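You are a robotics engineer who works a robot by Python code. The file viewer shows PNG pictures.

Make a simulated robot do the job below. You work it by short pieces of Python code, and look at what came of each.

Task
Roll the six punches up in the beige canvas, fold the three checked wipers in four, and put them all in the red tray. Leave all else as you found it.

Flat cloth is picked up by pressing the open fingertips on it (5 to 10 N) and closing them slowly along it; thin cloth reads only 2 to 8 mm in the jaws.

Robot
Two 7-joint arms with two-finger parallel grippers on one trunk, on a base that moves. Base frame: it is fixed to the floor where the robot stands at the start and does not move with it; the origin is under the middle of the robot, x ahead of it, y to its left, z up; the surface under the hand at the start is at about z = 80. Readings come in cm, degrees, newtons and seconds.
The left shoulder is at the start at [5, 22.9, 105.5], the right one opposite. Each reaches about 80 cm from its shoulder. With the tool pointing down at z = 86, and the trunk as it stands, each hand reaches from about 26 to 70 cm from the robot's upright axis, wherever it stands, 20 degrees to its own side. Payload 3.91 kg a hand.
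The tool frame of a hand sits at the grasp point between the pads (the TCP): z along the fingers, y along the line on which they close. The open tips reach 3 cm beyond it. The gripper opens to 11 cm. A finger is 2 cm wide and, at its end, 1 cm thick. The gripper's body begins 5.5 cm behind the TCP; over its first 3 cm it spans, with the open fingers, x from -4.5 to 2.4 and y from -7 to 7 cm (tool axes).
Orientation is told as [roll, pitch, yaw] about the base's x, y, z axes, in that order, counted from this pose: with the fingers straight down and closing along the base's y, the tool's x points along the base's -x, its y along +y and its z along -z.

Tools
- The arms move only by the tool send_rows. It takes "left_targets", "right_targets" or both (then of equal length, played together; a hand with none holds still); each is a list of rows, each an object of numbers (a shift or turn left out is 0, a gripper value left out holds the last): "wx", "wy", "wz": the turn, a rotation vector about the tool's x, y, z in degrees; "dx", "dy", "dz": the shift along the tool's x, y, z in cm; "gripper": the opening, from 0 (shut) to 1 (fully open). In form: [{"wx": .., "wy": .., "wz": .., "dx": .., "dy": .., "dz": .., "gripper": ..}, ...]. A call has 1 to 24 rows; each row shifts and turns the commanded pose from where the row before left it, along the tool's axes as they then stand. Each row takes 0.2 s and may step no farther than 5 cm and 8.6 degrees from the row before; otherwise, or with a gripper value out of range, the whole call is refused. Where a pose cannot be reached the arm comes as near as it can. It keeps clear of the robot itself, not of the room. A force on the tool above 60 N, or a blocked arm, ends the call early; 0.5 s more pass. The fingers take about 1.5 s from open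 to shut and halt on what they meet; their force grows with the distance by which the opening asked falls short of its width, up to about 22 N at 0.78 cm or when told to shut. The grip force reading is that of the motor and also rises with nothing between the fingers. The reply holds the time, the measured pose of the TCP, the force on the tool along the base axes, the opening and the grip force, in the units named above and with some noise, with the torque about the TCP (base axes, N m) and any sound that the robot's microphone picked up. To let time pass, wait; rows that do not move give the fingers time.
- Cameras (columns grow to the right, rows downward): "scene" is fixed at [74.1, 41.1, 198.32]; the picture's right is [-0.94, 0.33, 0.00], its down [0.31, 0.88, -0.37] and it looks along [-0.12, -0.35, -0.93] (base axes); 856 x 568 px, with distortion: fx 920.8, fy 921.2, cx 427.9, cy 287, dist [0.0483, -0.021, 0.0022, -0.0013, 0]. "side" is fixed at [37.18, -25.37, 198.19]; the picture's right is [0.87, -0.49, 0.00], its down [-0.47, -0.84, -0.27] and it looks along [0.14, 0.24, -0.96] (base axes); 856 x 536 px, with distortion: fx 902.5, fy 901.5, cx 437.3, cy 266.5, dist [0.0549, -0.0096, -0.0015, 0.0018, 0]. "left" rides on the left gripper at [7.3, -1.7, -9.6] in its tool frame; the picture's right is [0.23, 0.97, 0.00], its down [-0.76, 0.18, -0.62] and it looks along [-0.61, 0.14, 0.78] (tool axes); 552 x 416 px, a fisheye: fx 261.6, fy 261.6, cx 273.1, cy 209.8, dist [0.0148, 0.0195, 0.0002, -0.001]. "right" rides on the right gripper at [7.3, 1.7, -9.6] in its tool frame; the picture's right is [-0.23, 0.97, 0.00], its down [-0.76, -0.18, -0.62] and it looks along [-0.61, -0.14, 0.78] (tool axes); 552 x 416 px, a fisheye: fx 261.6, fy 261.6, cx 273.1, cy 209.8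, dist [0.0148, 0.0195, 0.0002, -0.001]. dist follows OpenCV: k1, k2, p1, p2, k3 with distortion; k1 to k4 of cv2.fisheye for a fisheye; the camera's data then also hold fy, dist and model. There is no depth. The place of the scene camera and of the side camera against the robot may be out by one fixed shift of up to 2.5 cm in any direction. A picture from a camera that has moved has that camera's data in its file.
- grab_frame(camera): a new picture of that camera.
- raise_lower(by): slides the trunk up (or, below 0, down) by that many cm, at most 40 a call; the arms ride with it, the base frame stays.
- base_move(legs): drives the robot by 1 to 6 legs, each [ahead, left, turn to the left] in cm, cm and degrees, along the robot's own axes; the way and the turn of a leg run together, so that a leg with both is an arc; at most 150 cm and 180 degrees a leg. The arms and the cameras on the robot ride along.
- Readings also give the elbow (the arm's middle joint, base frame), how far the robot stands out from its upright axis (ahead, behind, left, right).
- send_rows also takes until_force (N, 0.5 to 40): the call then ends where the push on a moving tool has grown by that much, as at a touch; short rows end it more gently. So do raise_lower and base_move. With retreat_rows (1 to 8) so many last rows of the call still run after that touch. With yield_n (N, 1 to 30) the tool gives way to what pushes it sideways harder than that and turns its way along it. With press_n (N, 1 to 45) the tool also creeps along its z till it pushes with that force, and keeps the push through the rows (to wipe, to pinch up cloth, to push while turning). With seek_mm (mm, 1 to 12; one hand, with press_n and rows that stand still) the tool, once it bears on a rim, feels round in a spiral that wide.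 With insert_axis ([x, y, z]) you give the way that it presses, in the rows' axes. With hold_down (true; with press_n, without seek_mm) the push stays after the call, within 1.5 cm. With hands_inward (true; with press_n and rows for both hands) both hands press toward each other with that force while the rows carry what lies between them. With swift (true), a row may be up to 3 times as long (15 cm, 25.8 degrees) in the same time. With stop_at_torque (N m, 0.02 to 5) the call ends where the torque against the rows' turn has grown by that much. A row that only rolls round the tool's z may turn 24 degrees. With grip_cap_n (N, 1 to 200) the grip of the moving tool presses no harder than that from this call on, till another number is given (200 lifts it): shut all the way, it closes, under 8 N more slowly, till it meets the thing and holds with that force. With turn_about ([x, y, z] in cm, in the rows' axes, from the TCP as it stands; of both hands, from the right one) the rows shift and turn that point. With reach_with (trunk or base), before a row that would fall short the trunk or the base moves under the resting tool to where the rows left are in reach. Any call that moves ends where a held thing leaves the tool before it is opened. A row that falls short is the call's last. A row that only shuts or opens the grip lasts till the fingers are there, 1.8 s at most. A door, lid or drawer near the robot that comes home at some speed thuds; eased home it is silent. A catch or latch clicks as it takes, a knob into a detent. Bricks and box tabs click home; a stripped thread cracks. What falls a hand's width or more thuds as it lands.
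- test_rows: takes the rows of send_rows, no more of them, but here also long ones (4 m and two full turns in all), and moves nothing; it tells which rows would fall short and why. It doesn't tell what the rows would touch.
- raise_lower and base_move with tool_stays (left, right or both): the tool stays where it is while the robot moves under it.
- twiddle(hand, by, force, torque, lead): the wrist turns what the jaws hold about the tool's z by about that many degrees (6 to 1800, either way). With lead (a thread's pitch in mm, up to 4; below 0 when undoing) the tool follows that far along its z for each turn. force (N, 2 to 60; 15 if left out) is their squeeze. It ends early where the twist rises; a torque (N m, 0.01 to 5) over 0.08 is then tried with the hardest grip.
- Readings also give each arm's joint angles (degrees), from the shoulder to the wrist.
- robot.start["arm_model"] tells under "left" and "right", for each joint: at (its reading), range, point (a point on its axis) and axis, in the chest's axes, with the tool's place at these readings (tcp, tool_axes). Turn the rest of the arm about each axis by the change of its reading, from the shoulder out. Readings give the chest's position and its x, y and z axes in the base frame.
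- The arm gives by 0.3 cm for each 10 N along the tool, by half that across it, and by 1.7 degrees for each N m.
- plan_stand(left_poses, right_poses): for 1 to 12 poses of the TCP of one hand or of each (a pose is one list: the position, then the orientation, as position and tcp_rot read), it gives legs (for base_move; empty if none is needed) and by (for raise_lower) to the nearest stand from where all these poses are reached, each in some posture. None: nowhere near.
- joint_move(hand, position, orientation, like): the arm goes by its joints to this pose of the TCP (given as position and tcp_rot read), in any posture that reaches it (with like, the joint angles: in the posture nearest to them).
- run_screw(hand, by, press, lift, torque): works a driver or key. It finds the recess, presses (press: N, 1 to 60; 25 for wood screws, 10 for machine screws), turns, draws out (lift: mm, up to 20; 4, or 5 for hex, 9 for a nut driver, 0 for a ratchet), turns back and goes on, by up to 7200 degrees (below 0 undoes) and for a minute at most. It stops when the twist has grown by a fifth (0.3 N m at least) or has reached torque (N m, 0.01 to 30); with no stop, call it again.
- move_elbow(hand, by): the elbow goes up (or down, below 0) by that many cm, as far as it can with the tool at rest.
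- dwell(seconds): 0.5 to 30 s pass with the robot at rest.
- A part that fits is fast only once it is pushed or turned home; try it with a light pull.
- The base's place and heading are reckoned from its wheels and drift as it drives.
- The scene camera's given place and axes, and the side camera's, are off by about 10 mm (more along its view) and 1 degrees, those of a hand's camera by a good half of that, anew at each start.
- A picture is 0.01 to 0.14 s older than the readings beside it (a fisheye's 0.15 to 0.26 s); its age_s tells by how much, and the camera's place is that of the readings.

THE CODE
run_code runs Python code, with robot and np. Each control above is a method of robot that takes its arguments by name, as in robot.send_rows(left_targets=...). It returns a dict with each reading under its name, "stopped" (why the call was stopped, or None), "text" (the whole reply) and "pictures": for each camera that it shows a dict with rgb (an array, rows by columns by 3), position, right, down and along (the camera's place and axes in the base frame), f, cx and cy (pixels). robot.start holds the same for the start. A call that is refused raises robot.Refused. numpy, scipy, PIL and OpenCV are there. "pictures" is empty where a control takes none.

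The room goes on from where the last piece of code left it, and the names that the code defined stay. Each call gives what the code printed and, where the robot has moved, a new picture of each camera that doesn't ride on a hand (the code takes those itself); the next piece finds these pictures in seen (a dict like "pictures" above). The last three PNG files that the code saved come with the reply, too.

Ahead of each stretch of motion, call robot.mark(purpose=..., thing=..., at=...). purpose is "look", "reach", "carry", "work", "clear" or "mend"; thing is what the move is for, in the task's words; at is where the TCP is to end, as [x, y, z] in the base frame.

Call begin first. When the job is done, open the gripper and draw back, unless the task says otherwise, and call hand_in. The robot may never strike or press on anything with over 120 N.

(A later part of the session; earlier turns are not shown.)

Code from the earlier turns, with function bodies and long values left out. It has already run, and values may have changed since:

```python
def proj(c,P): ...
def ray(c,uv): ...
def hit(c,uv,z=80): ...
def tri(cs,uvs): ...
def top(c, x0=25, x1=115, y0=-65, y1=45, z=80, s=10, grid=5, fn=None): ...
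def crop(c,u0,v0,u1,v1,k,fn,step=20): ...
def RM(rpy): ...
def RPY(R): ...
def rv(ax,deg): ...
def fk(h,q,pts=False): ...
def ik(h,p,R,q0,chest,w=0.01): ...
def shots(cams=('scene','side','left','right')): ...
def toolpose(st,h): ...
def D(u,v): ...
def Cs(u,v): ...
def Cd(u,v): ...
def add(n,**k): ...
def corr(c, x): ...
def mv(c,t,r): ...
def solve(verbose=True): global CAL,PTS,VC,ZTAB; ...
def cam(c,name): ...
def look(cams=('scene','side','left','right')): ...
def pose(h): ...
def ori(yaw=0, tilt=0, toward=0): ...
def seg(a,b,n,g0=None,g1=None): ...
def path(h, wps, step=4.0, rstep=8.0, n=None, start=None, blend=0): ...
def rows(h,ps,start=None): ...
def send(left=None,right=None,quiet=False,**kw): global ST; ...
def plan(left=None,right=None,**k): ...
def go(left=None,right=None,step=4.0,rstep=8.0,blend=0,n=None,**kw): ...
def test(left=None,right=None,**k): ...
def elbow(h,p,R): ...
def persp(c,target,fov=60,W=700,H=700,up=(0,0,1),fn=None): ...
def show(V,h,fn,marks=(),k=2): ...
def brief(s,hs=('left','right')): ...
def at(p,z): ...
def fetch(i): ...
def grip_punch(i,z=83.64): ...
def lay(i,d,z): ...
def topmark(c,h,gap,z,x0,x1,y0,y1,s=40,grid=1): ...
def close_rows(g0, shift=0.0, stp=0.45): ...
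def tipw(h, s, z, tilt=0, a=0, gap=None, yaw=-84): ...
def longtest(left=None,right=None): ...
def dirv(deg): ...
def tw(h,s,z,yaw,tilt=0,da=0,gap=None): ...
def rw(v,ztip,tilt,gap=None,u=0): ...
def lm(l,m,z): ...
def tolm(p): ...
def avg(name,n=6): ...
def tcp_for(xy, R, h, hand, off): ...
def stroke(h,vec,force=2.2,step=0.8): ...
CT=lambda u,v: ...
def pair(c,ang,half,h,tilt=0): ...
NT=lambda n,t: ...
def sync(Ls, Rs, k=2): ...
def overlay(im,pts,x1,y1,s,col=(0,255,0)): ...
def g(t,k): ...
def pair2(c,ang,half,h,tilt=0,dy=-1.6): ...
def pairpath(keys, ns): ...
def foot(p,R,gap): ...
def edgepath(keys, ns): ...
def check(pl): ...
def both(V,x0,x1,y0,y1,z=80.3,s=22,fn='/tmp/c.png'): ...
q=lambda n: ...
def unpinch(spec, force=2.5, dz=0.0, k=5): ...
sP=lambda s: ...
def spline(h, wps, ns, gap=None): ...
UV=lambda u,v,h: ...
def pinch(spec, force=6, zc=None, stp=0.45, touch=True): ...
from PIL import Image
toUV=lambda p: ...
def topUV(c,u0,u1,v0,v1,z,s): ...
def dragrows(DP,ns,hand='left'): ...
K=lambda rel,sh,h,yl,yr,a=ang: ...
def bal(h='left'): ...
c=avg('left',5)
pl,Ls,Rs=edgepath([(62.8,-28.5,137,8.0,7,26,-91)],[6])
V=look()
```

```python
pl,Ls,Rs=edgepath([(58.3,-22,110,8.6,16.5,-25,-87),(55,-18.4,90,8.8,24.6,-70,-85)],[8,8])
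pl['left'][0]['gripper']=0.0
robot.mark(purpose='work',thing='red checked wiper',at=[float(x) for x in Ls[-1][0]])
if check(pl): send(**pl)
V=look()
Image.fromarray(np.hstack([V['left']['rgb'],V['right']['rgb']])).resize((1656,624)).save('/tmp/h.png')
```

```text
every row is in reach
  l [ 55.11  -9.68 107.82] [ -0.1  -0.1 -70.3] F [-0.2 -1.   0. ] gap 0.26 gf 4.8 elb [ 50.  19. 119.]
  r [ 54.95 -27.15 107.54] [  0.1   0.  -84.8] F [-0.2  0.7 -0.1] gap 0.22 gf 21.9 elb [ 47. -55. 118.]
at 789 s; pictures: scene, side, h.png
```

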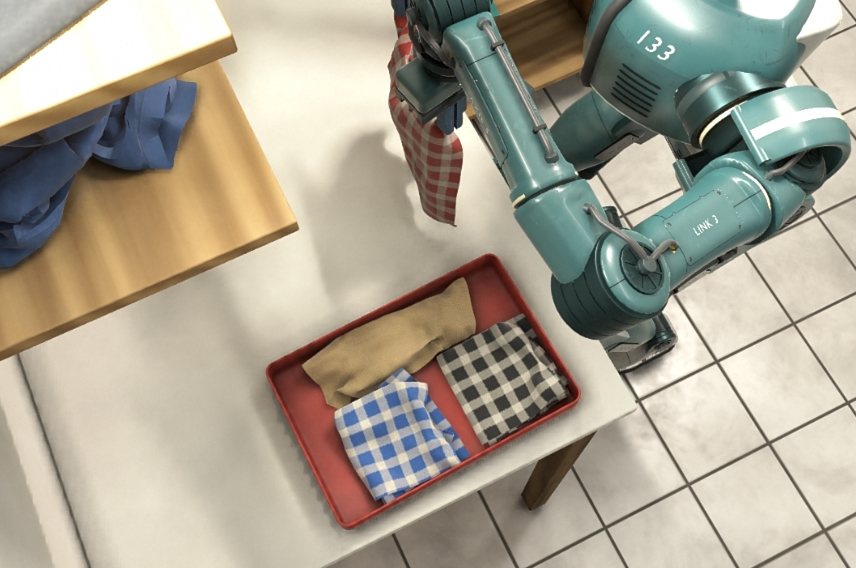

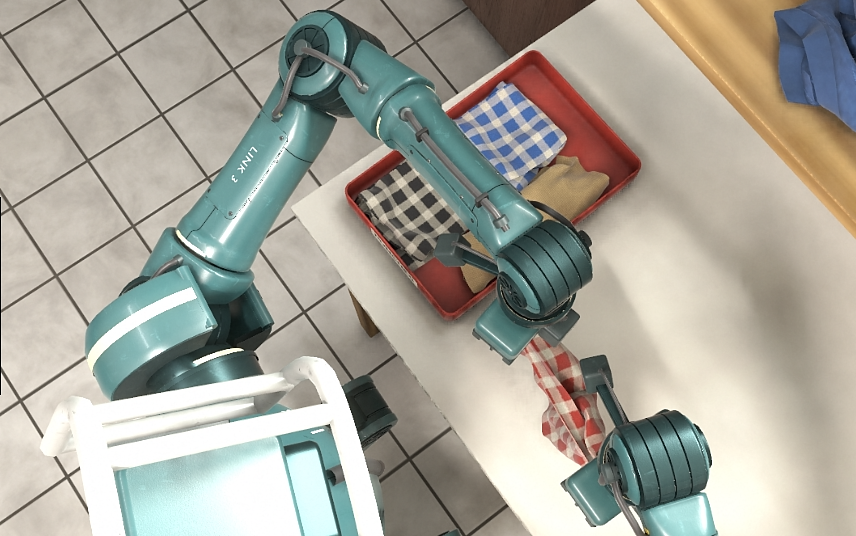

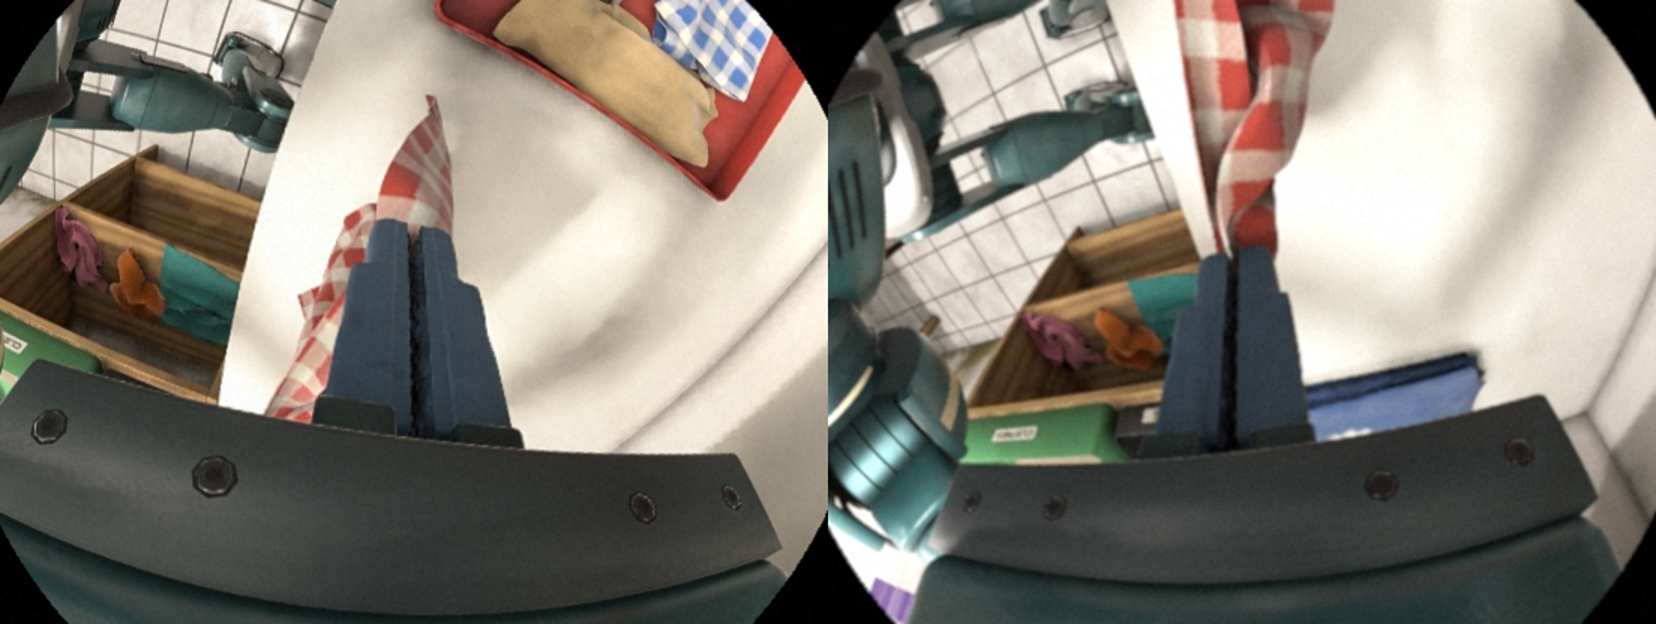

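```python
cl=avg('left',4);cs=avg('side',4);cc=avg('scene',4);cr=avg('right',4)
a=crop(cl,150,40,350,300,4,None);b=crop(cs,480,310,660,500,5,None)
im=Image.new('RGB',(a.size[0]+b.size[0],max(a.size[1],b.size[1])));im.paste(a,(0,0));im.paste(b,(a.size[0],0));im.save('/tmp/c.png')
crop(cc,350,0,500,240,4,'/tmp/d.png')
```

```text
at 790 s; pictures: c.png, d.png
```

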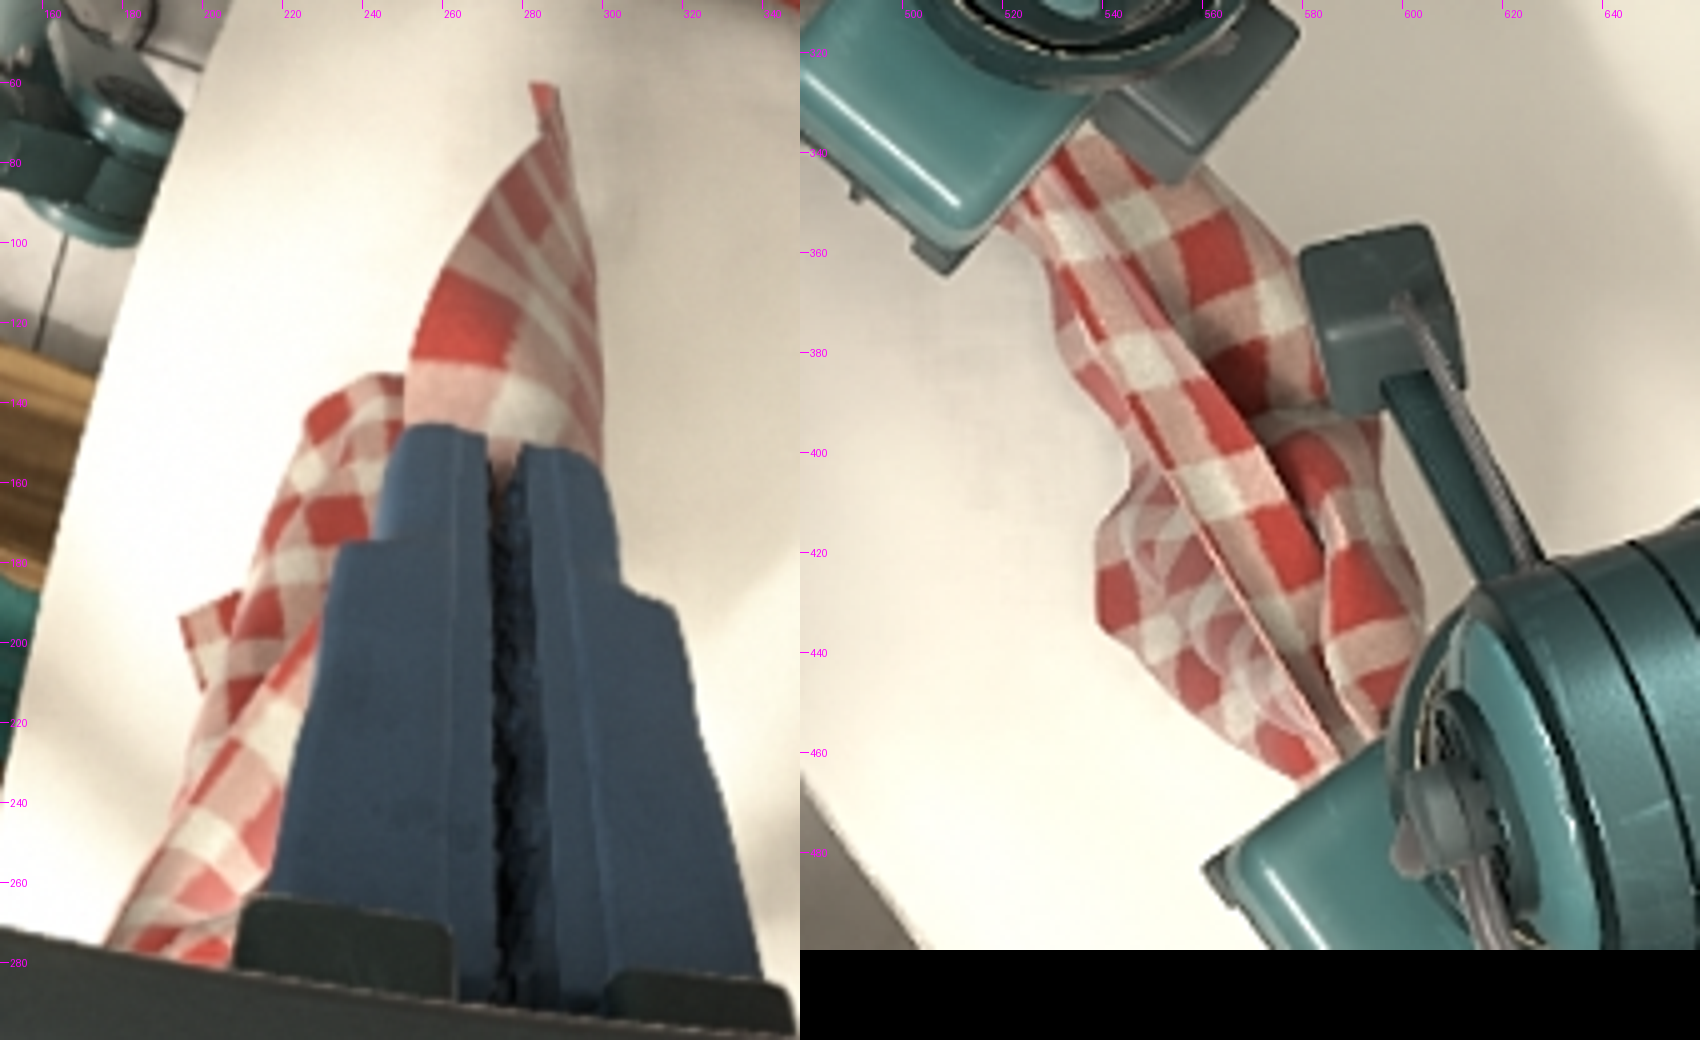

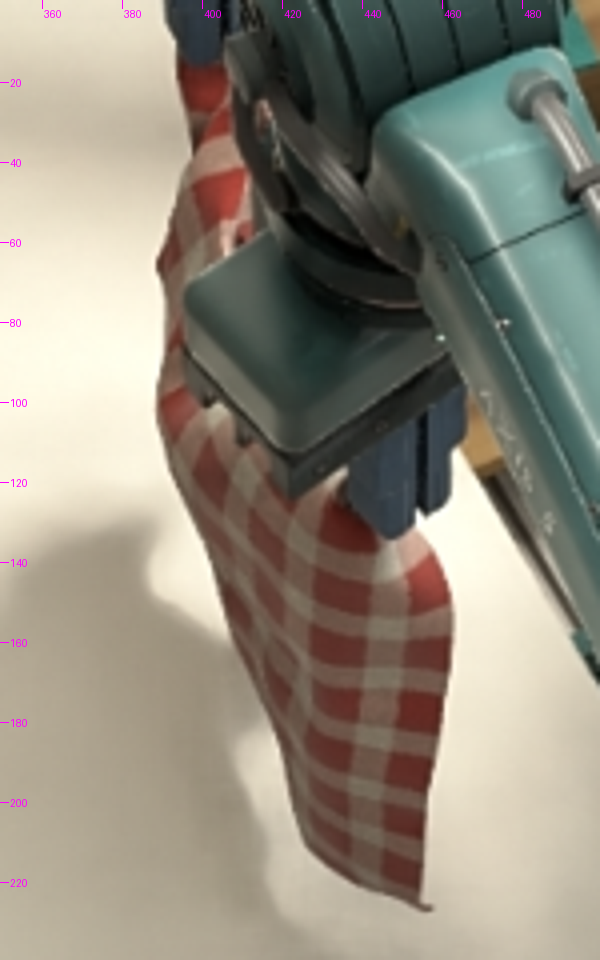

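```python
print(tri([cl,cc],[(282,60),(457,226)]))
for z in (80.3,82,84):
    print(z,hit(cl,[(194,194),(282,60),(226,145)],z).round(1).tolist(),hit(cs,[(539,432),(575,466)],z).round(1).tolist())
Image.fromarray(cr['rgb']).resize((1104,832)).save('/tmp/c.png')
```

```text
(array([54.72, -6.89, 82.45]), [0.030416064926721203, 0.03041606492671916])
80.3 [[54.2, -32.7, 80.3], [54.9, -7.1, 80.3], [54.8, -21.7, 80.3]] [[54.7, -19.4, 80.3], [56.4, -25.3, 80.3]]
82 [[54.0, -31.3, 82.0], [54.8, -6.9, 82.0], [54.6, -20.9, 82.0]] [[54.4, -19.5, 82.0], [56.2, -25.2, 82.0]]
84 [[53.9, -29.7, 84.0], [54.6, -6.8, 84.0], [54.5, -20.0, 84.0]] [[54.1, -19.6, 84.0], [55.8, -25.2, 84.0]]
at 790 s; pictures: c.png
```

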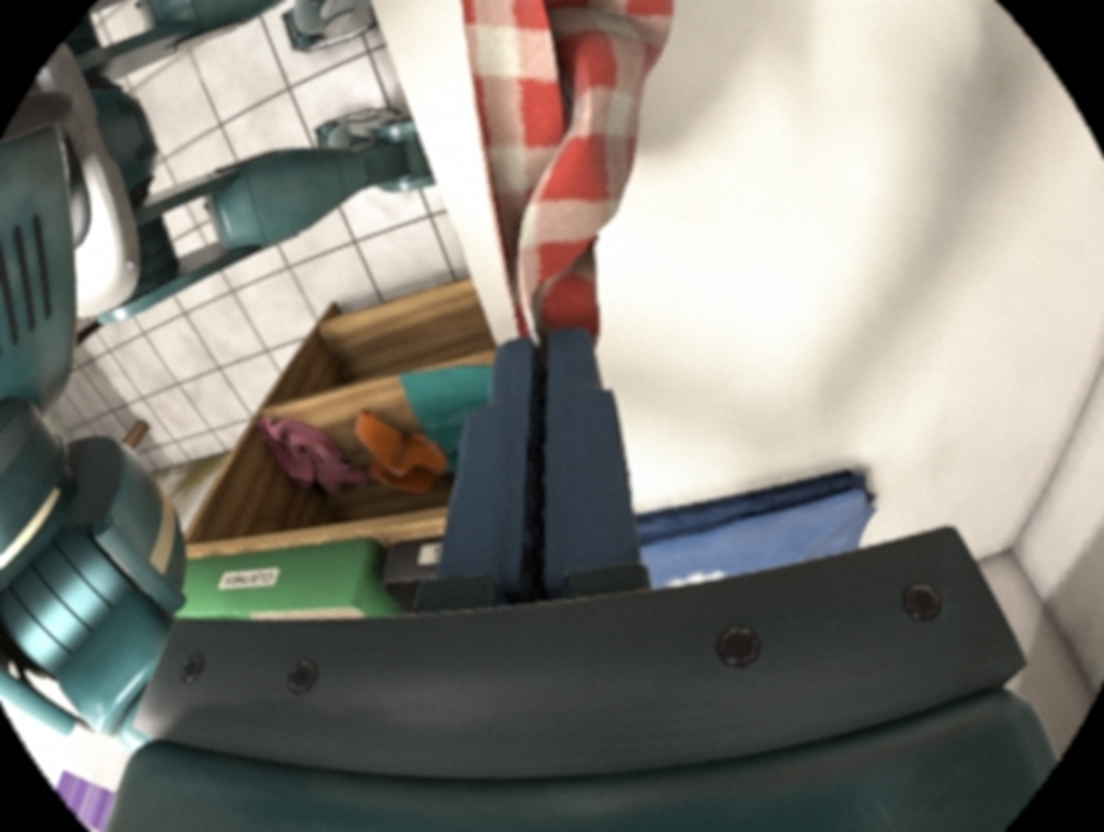

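```python
pl,Ls,Rs=edgepath([(57.6,-18.4,90,8.75,20.8,-70,-85),(65,-18.5,90,8.75,15.2,-70,-85),(73,-18.6,90,8.75,9.8,-70,-85)],[4,6,6])
robot.mark(purpose='work',thing='red checked wiper',at=[float(x) for x in Ls[-1][0]])
if check(pl): send(**pl)
V=look()
both(V,46,84,-40,2,z=80.3,s=22,fn='/tmp/c.png')
Image.fromarray(np.hstack([V['left']['rgb'],V['right']['rgb']])).resize((1656,624)).save('/tmp/h.png')
```

```text
every row is in reach
  l [73.07 -9.78 93.18] [ -0.2   0.2 -70.2] F [-0.4 -0.4  0.4] gap 0.22 gf 4.5 elb [ 54.  13. 110.]
  r [ 72.98 -27.37  92.59] [  0.   -0.1 -84.9] F [-0.5 -0.1  0.4] gap 0.22 gf 22.5 elb [ 52. -49. 110.]
at 793 s; pictures: scene, side, c.png, h.png
```

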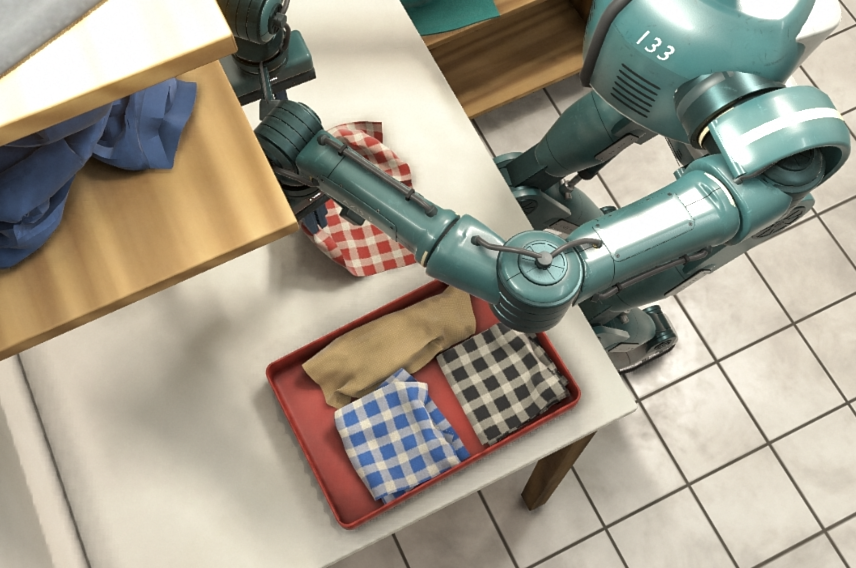

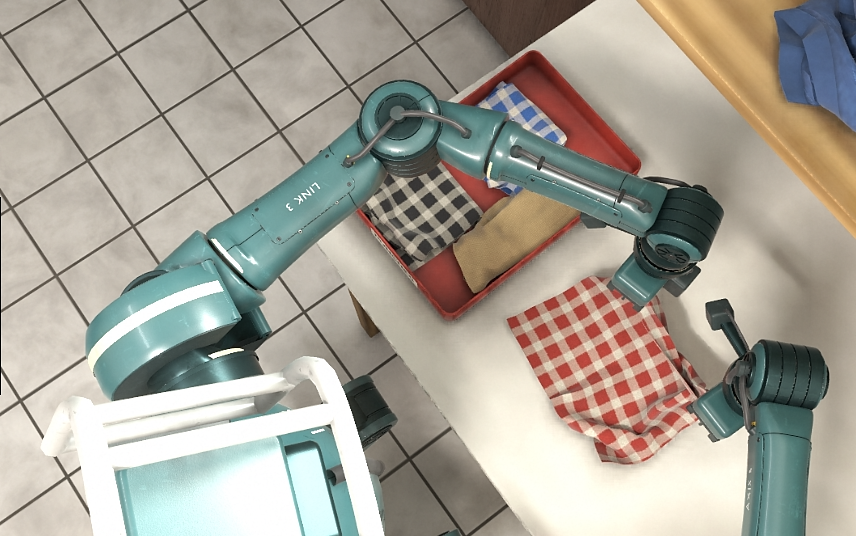

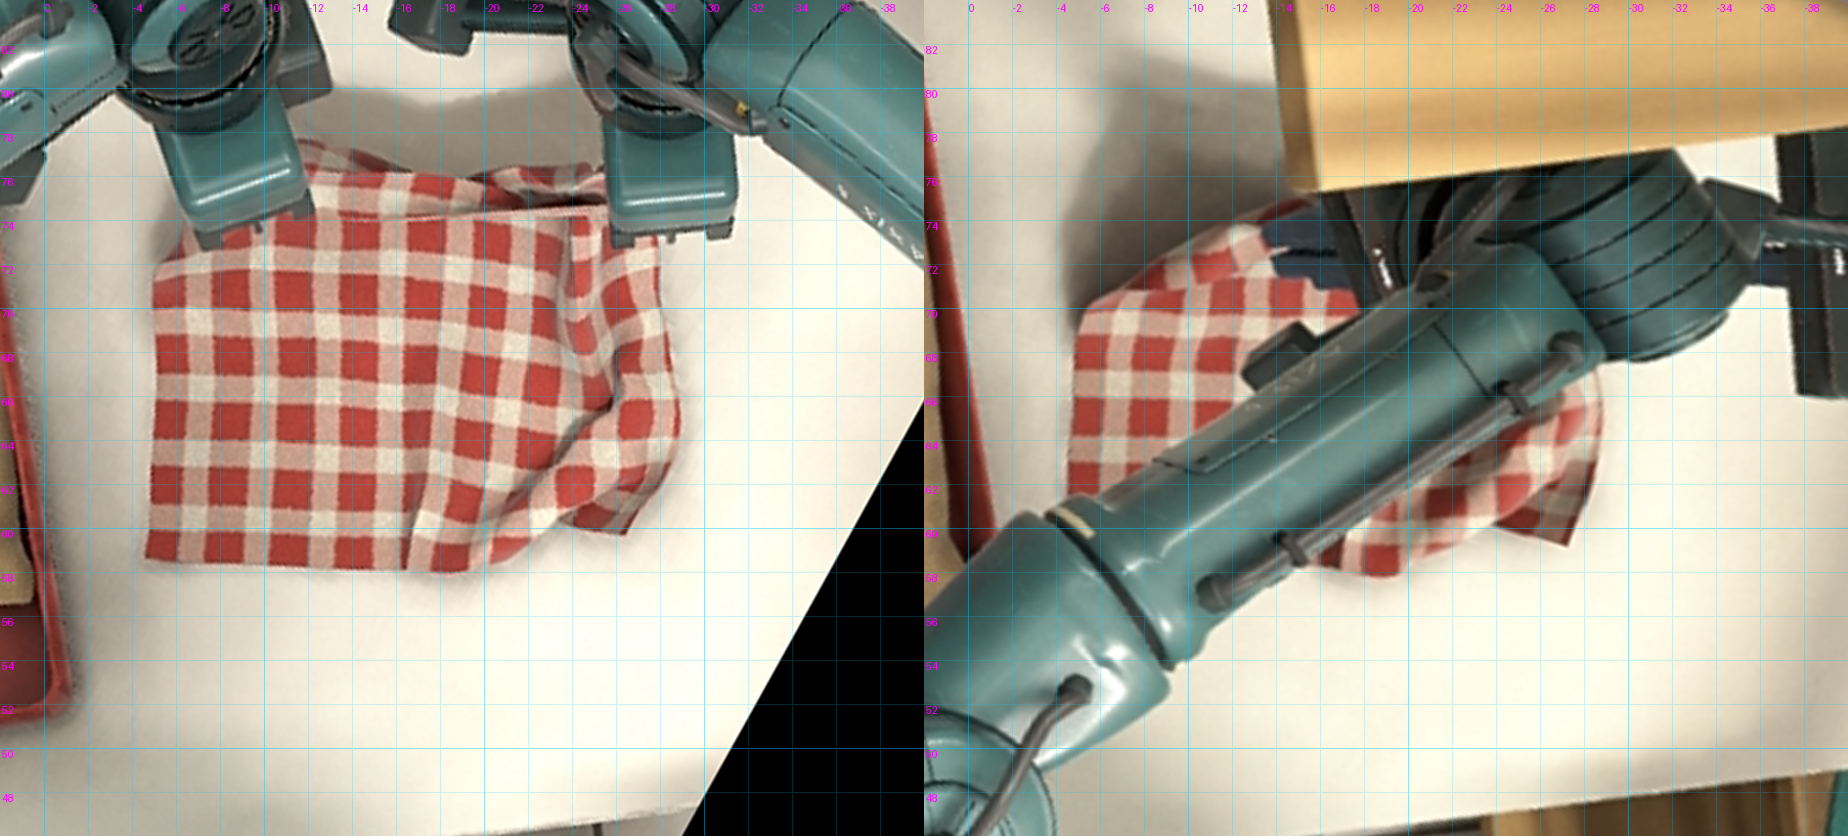

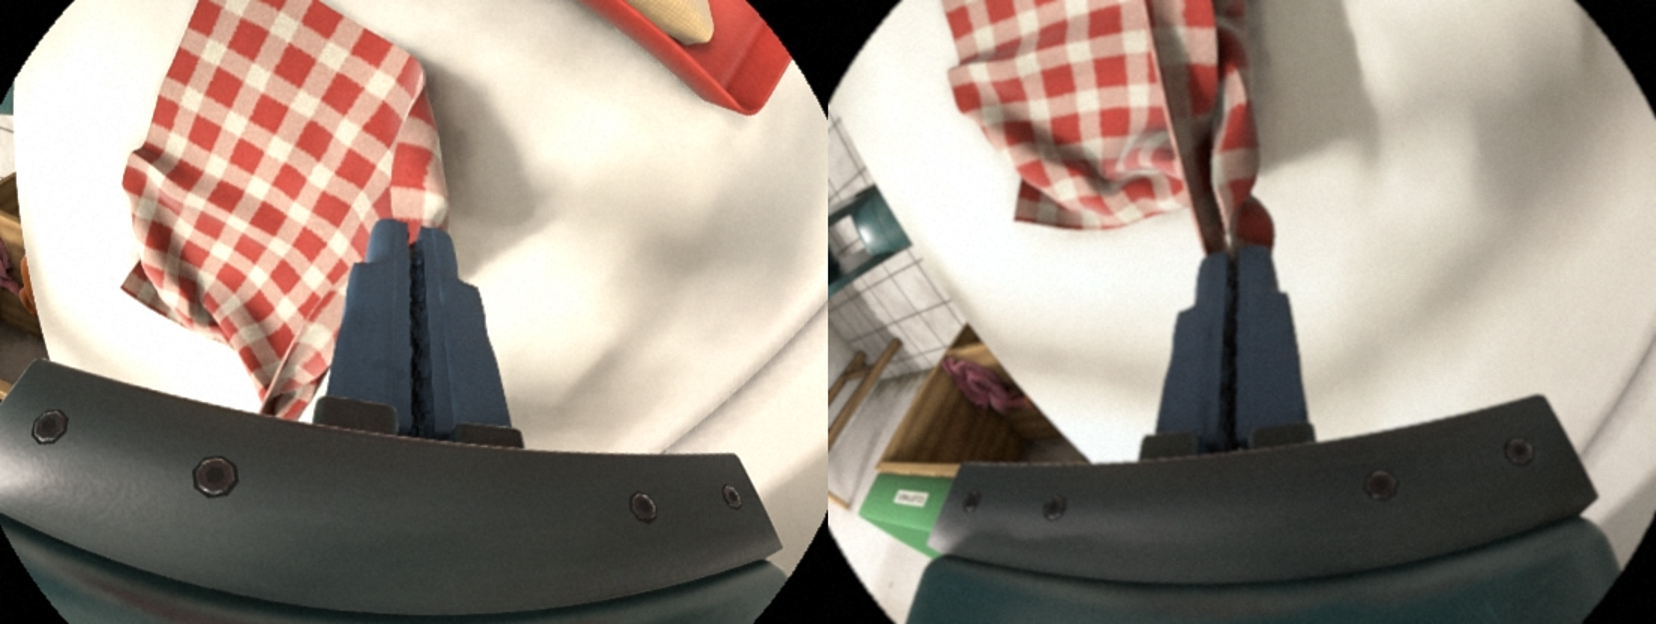

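```python
pl,Ls,Rs=edgepath([(65.5,-19.0,90,8.75,17.0,-70,-85),(58,-20,90,8.75,23.3,-70,-85),(52.5,-21,90,8.75,24.8,-70,-85)],[5,5,5])
robot.mark(purpose='mend',thing='red checked wiper',at=[float(x) for x in Ls[-1][0]])
if check(pl): send(**pl)
V=look()
cl=V['left'];cs=V['side']
a=crop(cl,130,20,350,300,3.5,None);b=crop(cs,450,320,650,520,5,None)
im=Image.new('RGB',(a.size[0]+b.size[0],max(a.size[1],b.size[1])));im.paste(a,(0,0));im.paste(b,(a.size[0],0));im.save('/tmp/c.png')
```

```text
every row is in reach
  l [ 52.32 -12.4  108.03] [  0.2  -0.1 -69.7] F [ 0.  -0.4  0.1] gap 0.22 gf 4.3 elb [ 50.  17. 120.]
  r [ 52.48 -29.78 107.73] [  0.1   0.  -84.8] F [-0.2  0.   0.1] gap 0.22 gf 22.4 elb [ 44. -57. 119.]
at 799 s; pictures: scene, side, c.png
```

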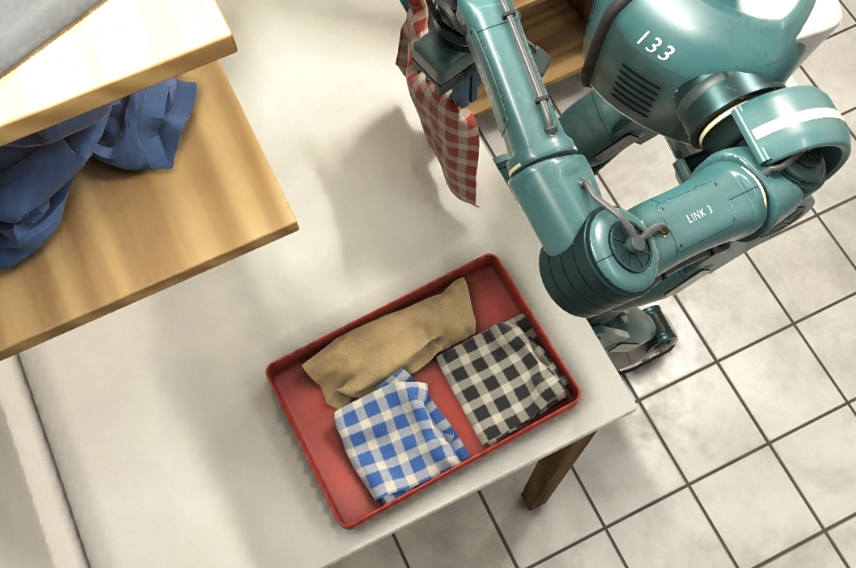

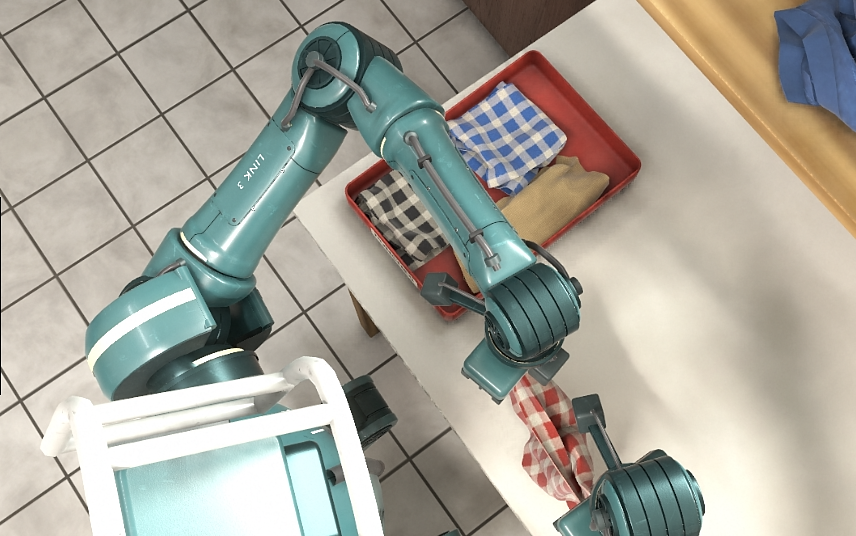

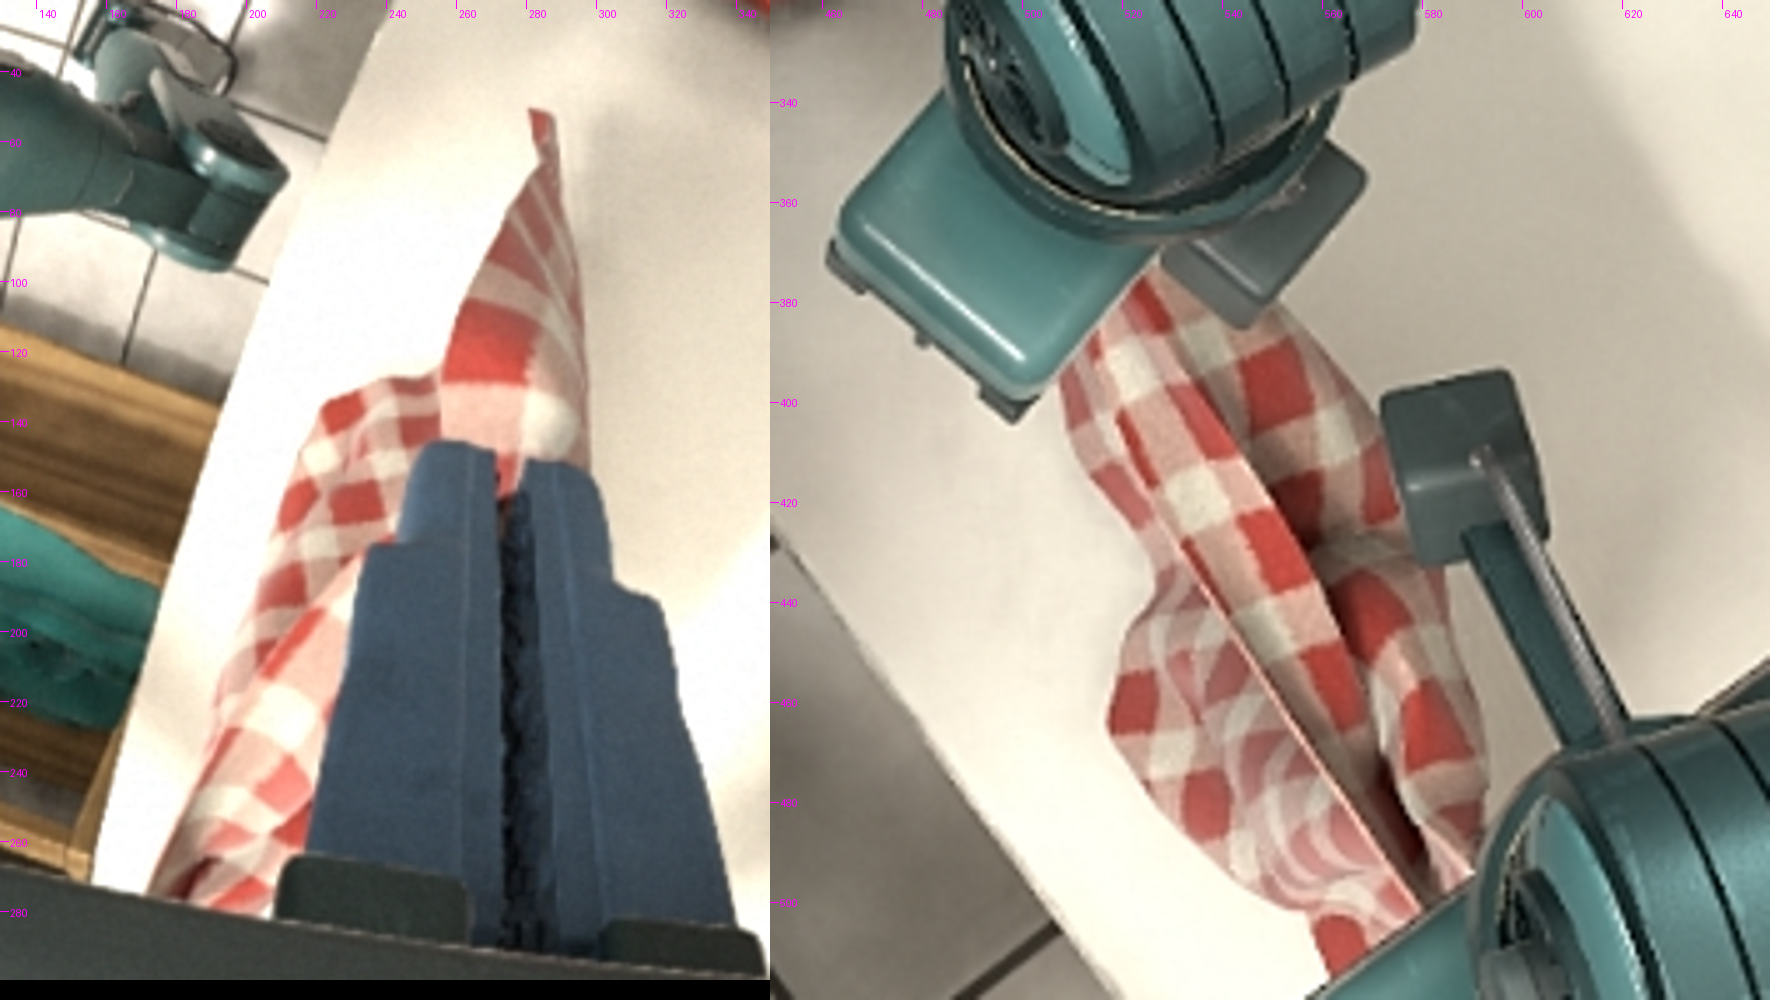

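```python
pl,Ls,Rs=edgepath([(55.5,-20.3,90,8.75,22.6,-70,-85),(61.5,-19.0,90,8.75,20.2,-70,-85)],[4,6])
robot.mark(purpose='work',thing='red checked wiper',at=[float(x) for x in Ls[-1][0]])
if check(pl): send(**pl)
V=look()
both(V,46,76,-40,2,z=80.3,s=22,fn='/tmp/c.png')
Image.fromarray(np.hstack([V['left']['rgb'],V['right']['rgb']])).resize((1656,624)).save('/tmp/h.png')
```

```text
every row is in reach
  l [ 61.55 -10.19 103.4 ] [  0.    0.  -70.2] F [-0.3 -0.7  0.3] gap 0.22 gf 4.8 elb [ 52.  18. 116.]
  r [ 61.54 -27.71 103.12] [ -0.2   0.  -85.4] F [-0.1  0.   0.3] gap 0.22 gf 22.1 elb [ 48. -54. 117.]
at 802 s; pictures: scene, side, c.png, h.png
```

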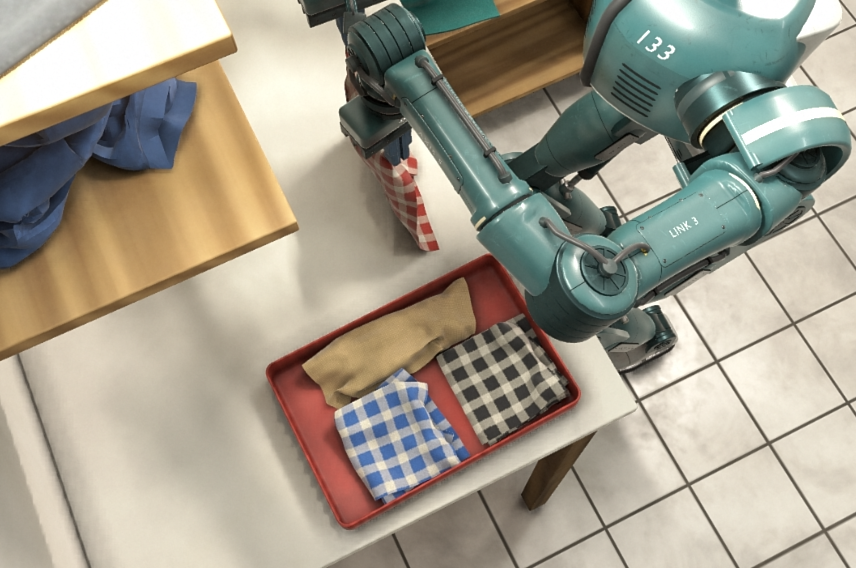

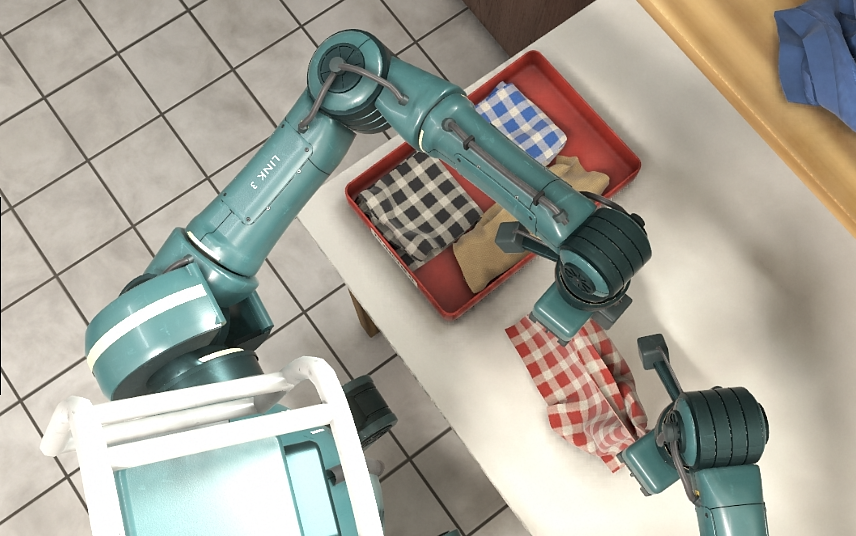

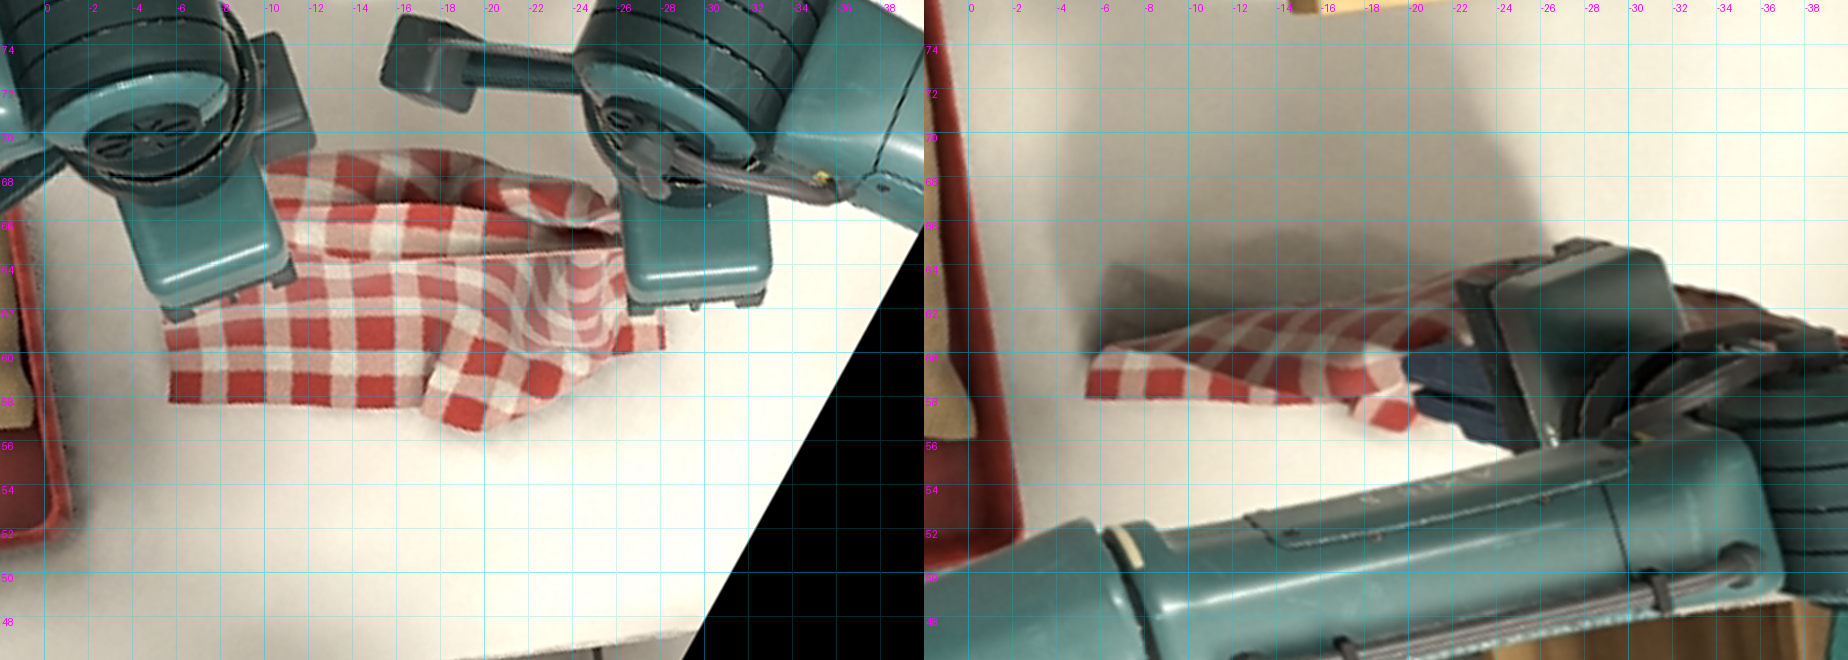

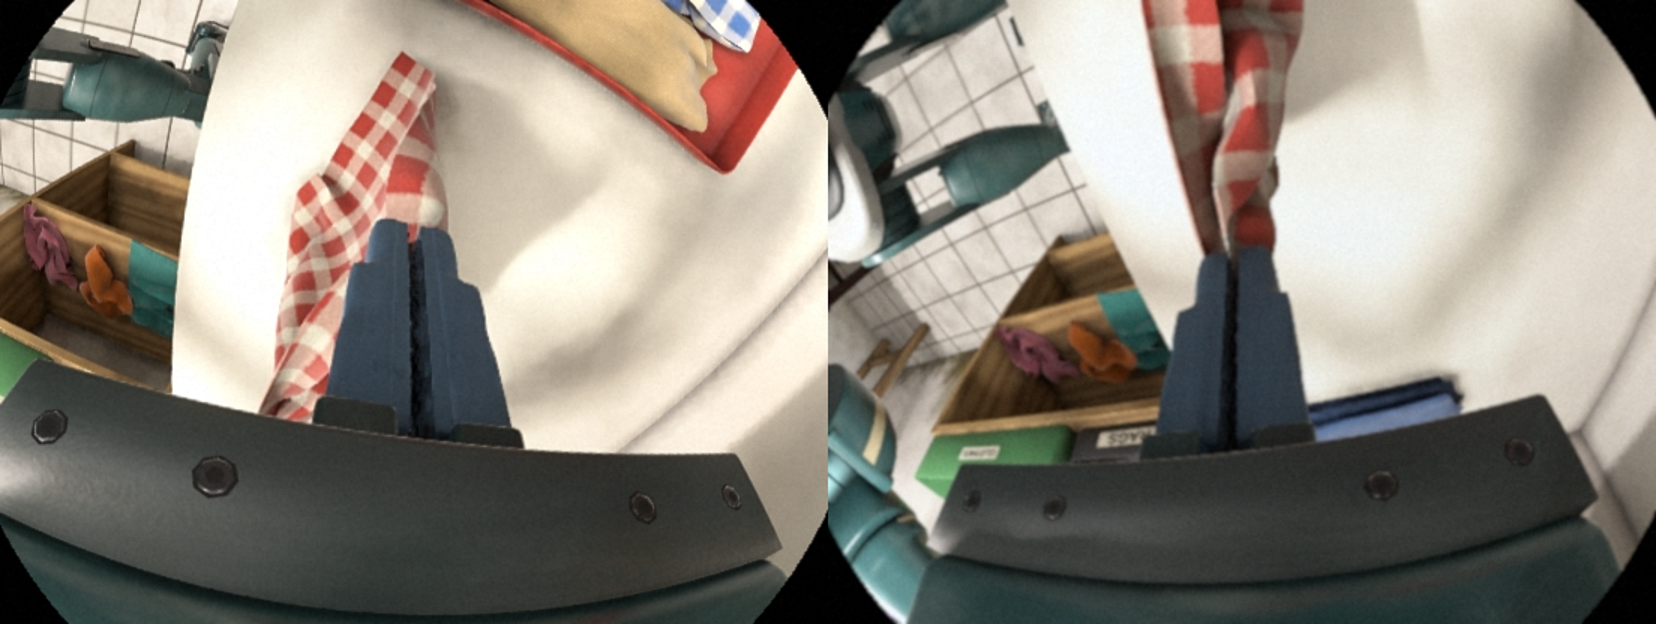

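```python
pl,Ls,Rs=edgepath([(63.5,-18.2,90,8.75,19.9,-70,-135)],[9])
robot.mark(purpose='work',thing='red checked wiper',at=[float(x) for x in Rs[-1][0]])
if check(pl): send(**pl)
V=look()
both(V,46,76,-40,2,z=80.3,s=22,fn='/tmp/c.png')
Image.fromarray(np.hstack([V['left']['rgb'],V['right']['rgb']])).resize((1656,624)).save('/tmp/h.png')
```

```text
every row is in reach
  l [ 63.5   -9.45 103.32] [  0.    0.  -70.2] F [-0.3 -0.3  0. ] gap 0.22 gf 4.7 elb [ 52.  17. 116.]
  r [ 63.54 -26.96 102.75] [  -0.1   -0.2 -135. ] F [-0.4 -0.3  0.4] gap 0.22 gf 21.9 elb [ 48. -53. 118.]
at 805 s; pictures: scene, side, c.png, h.png
```

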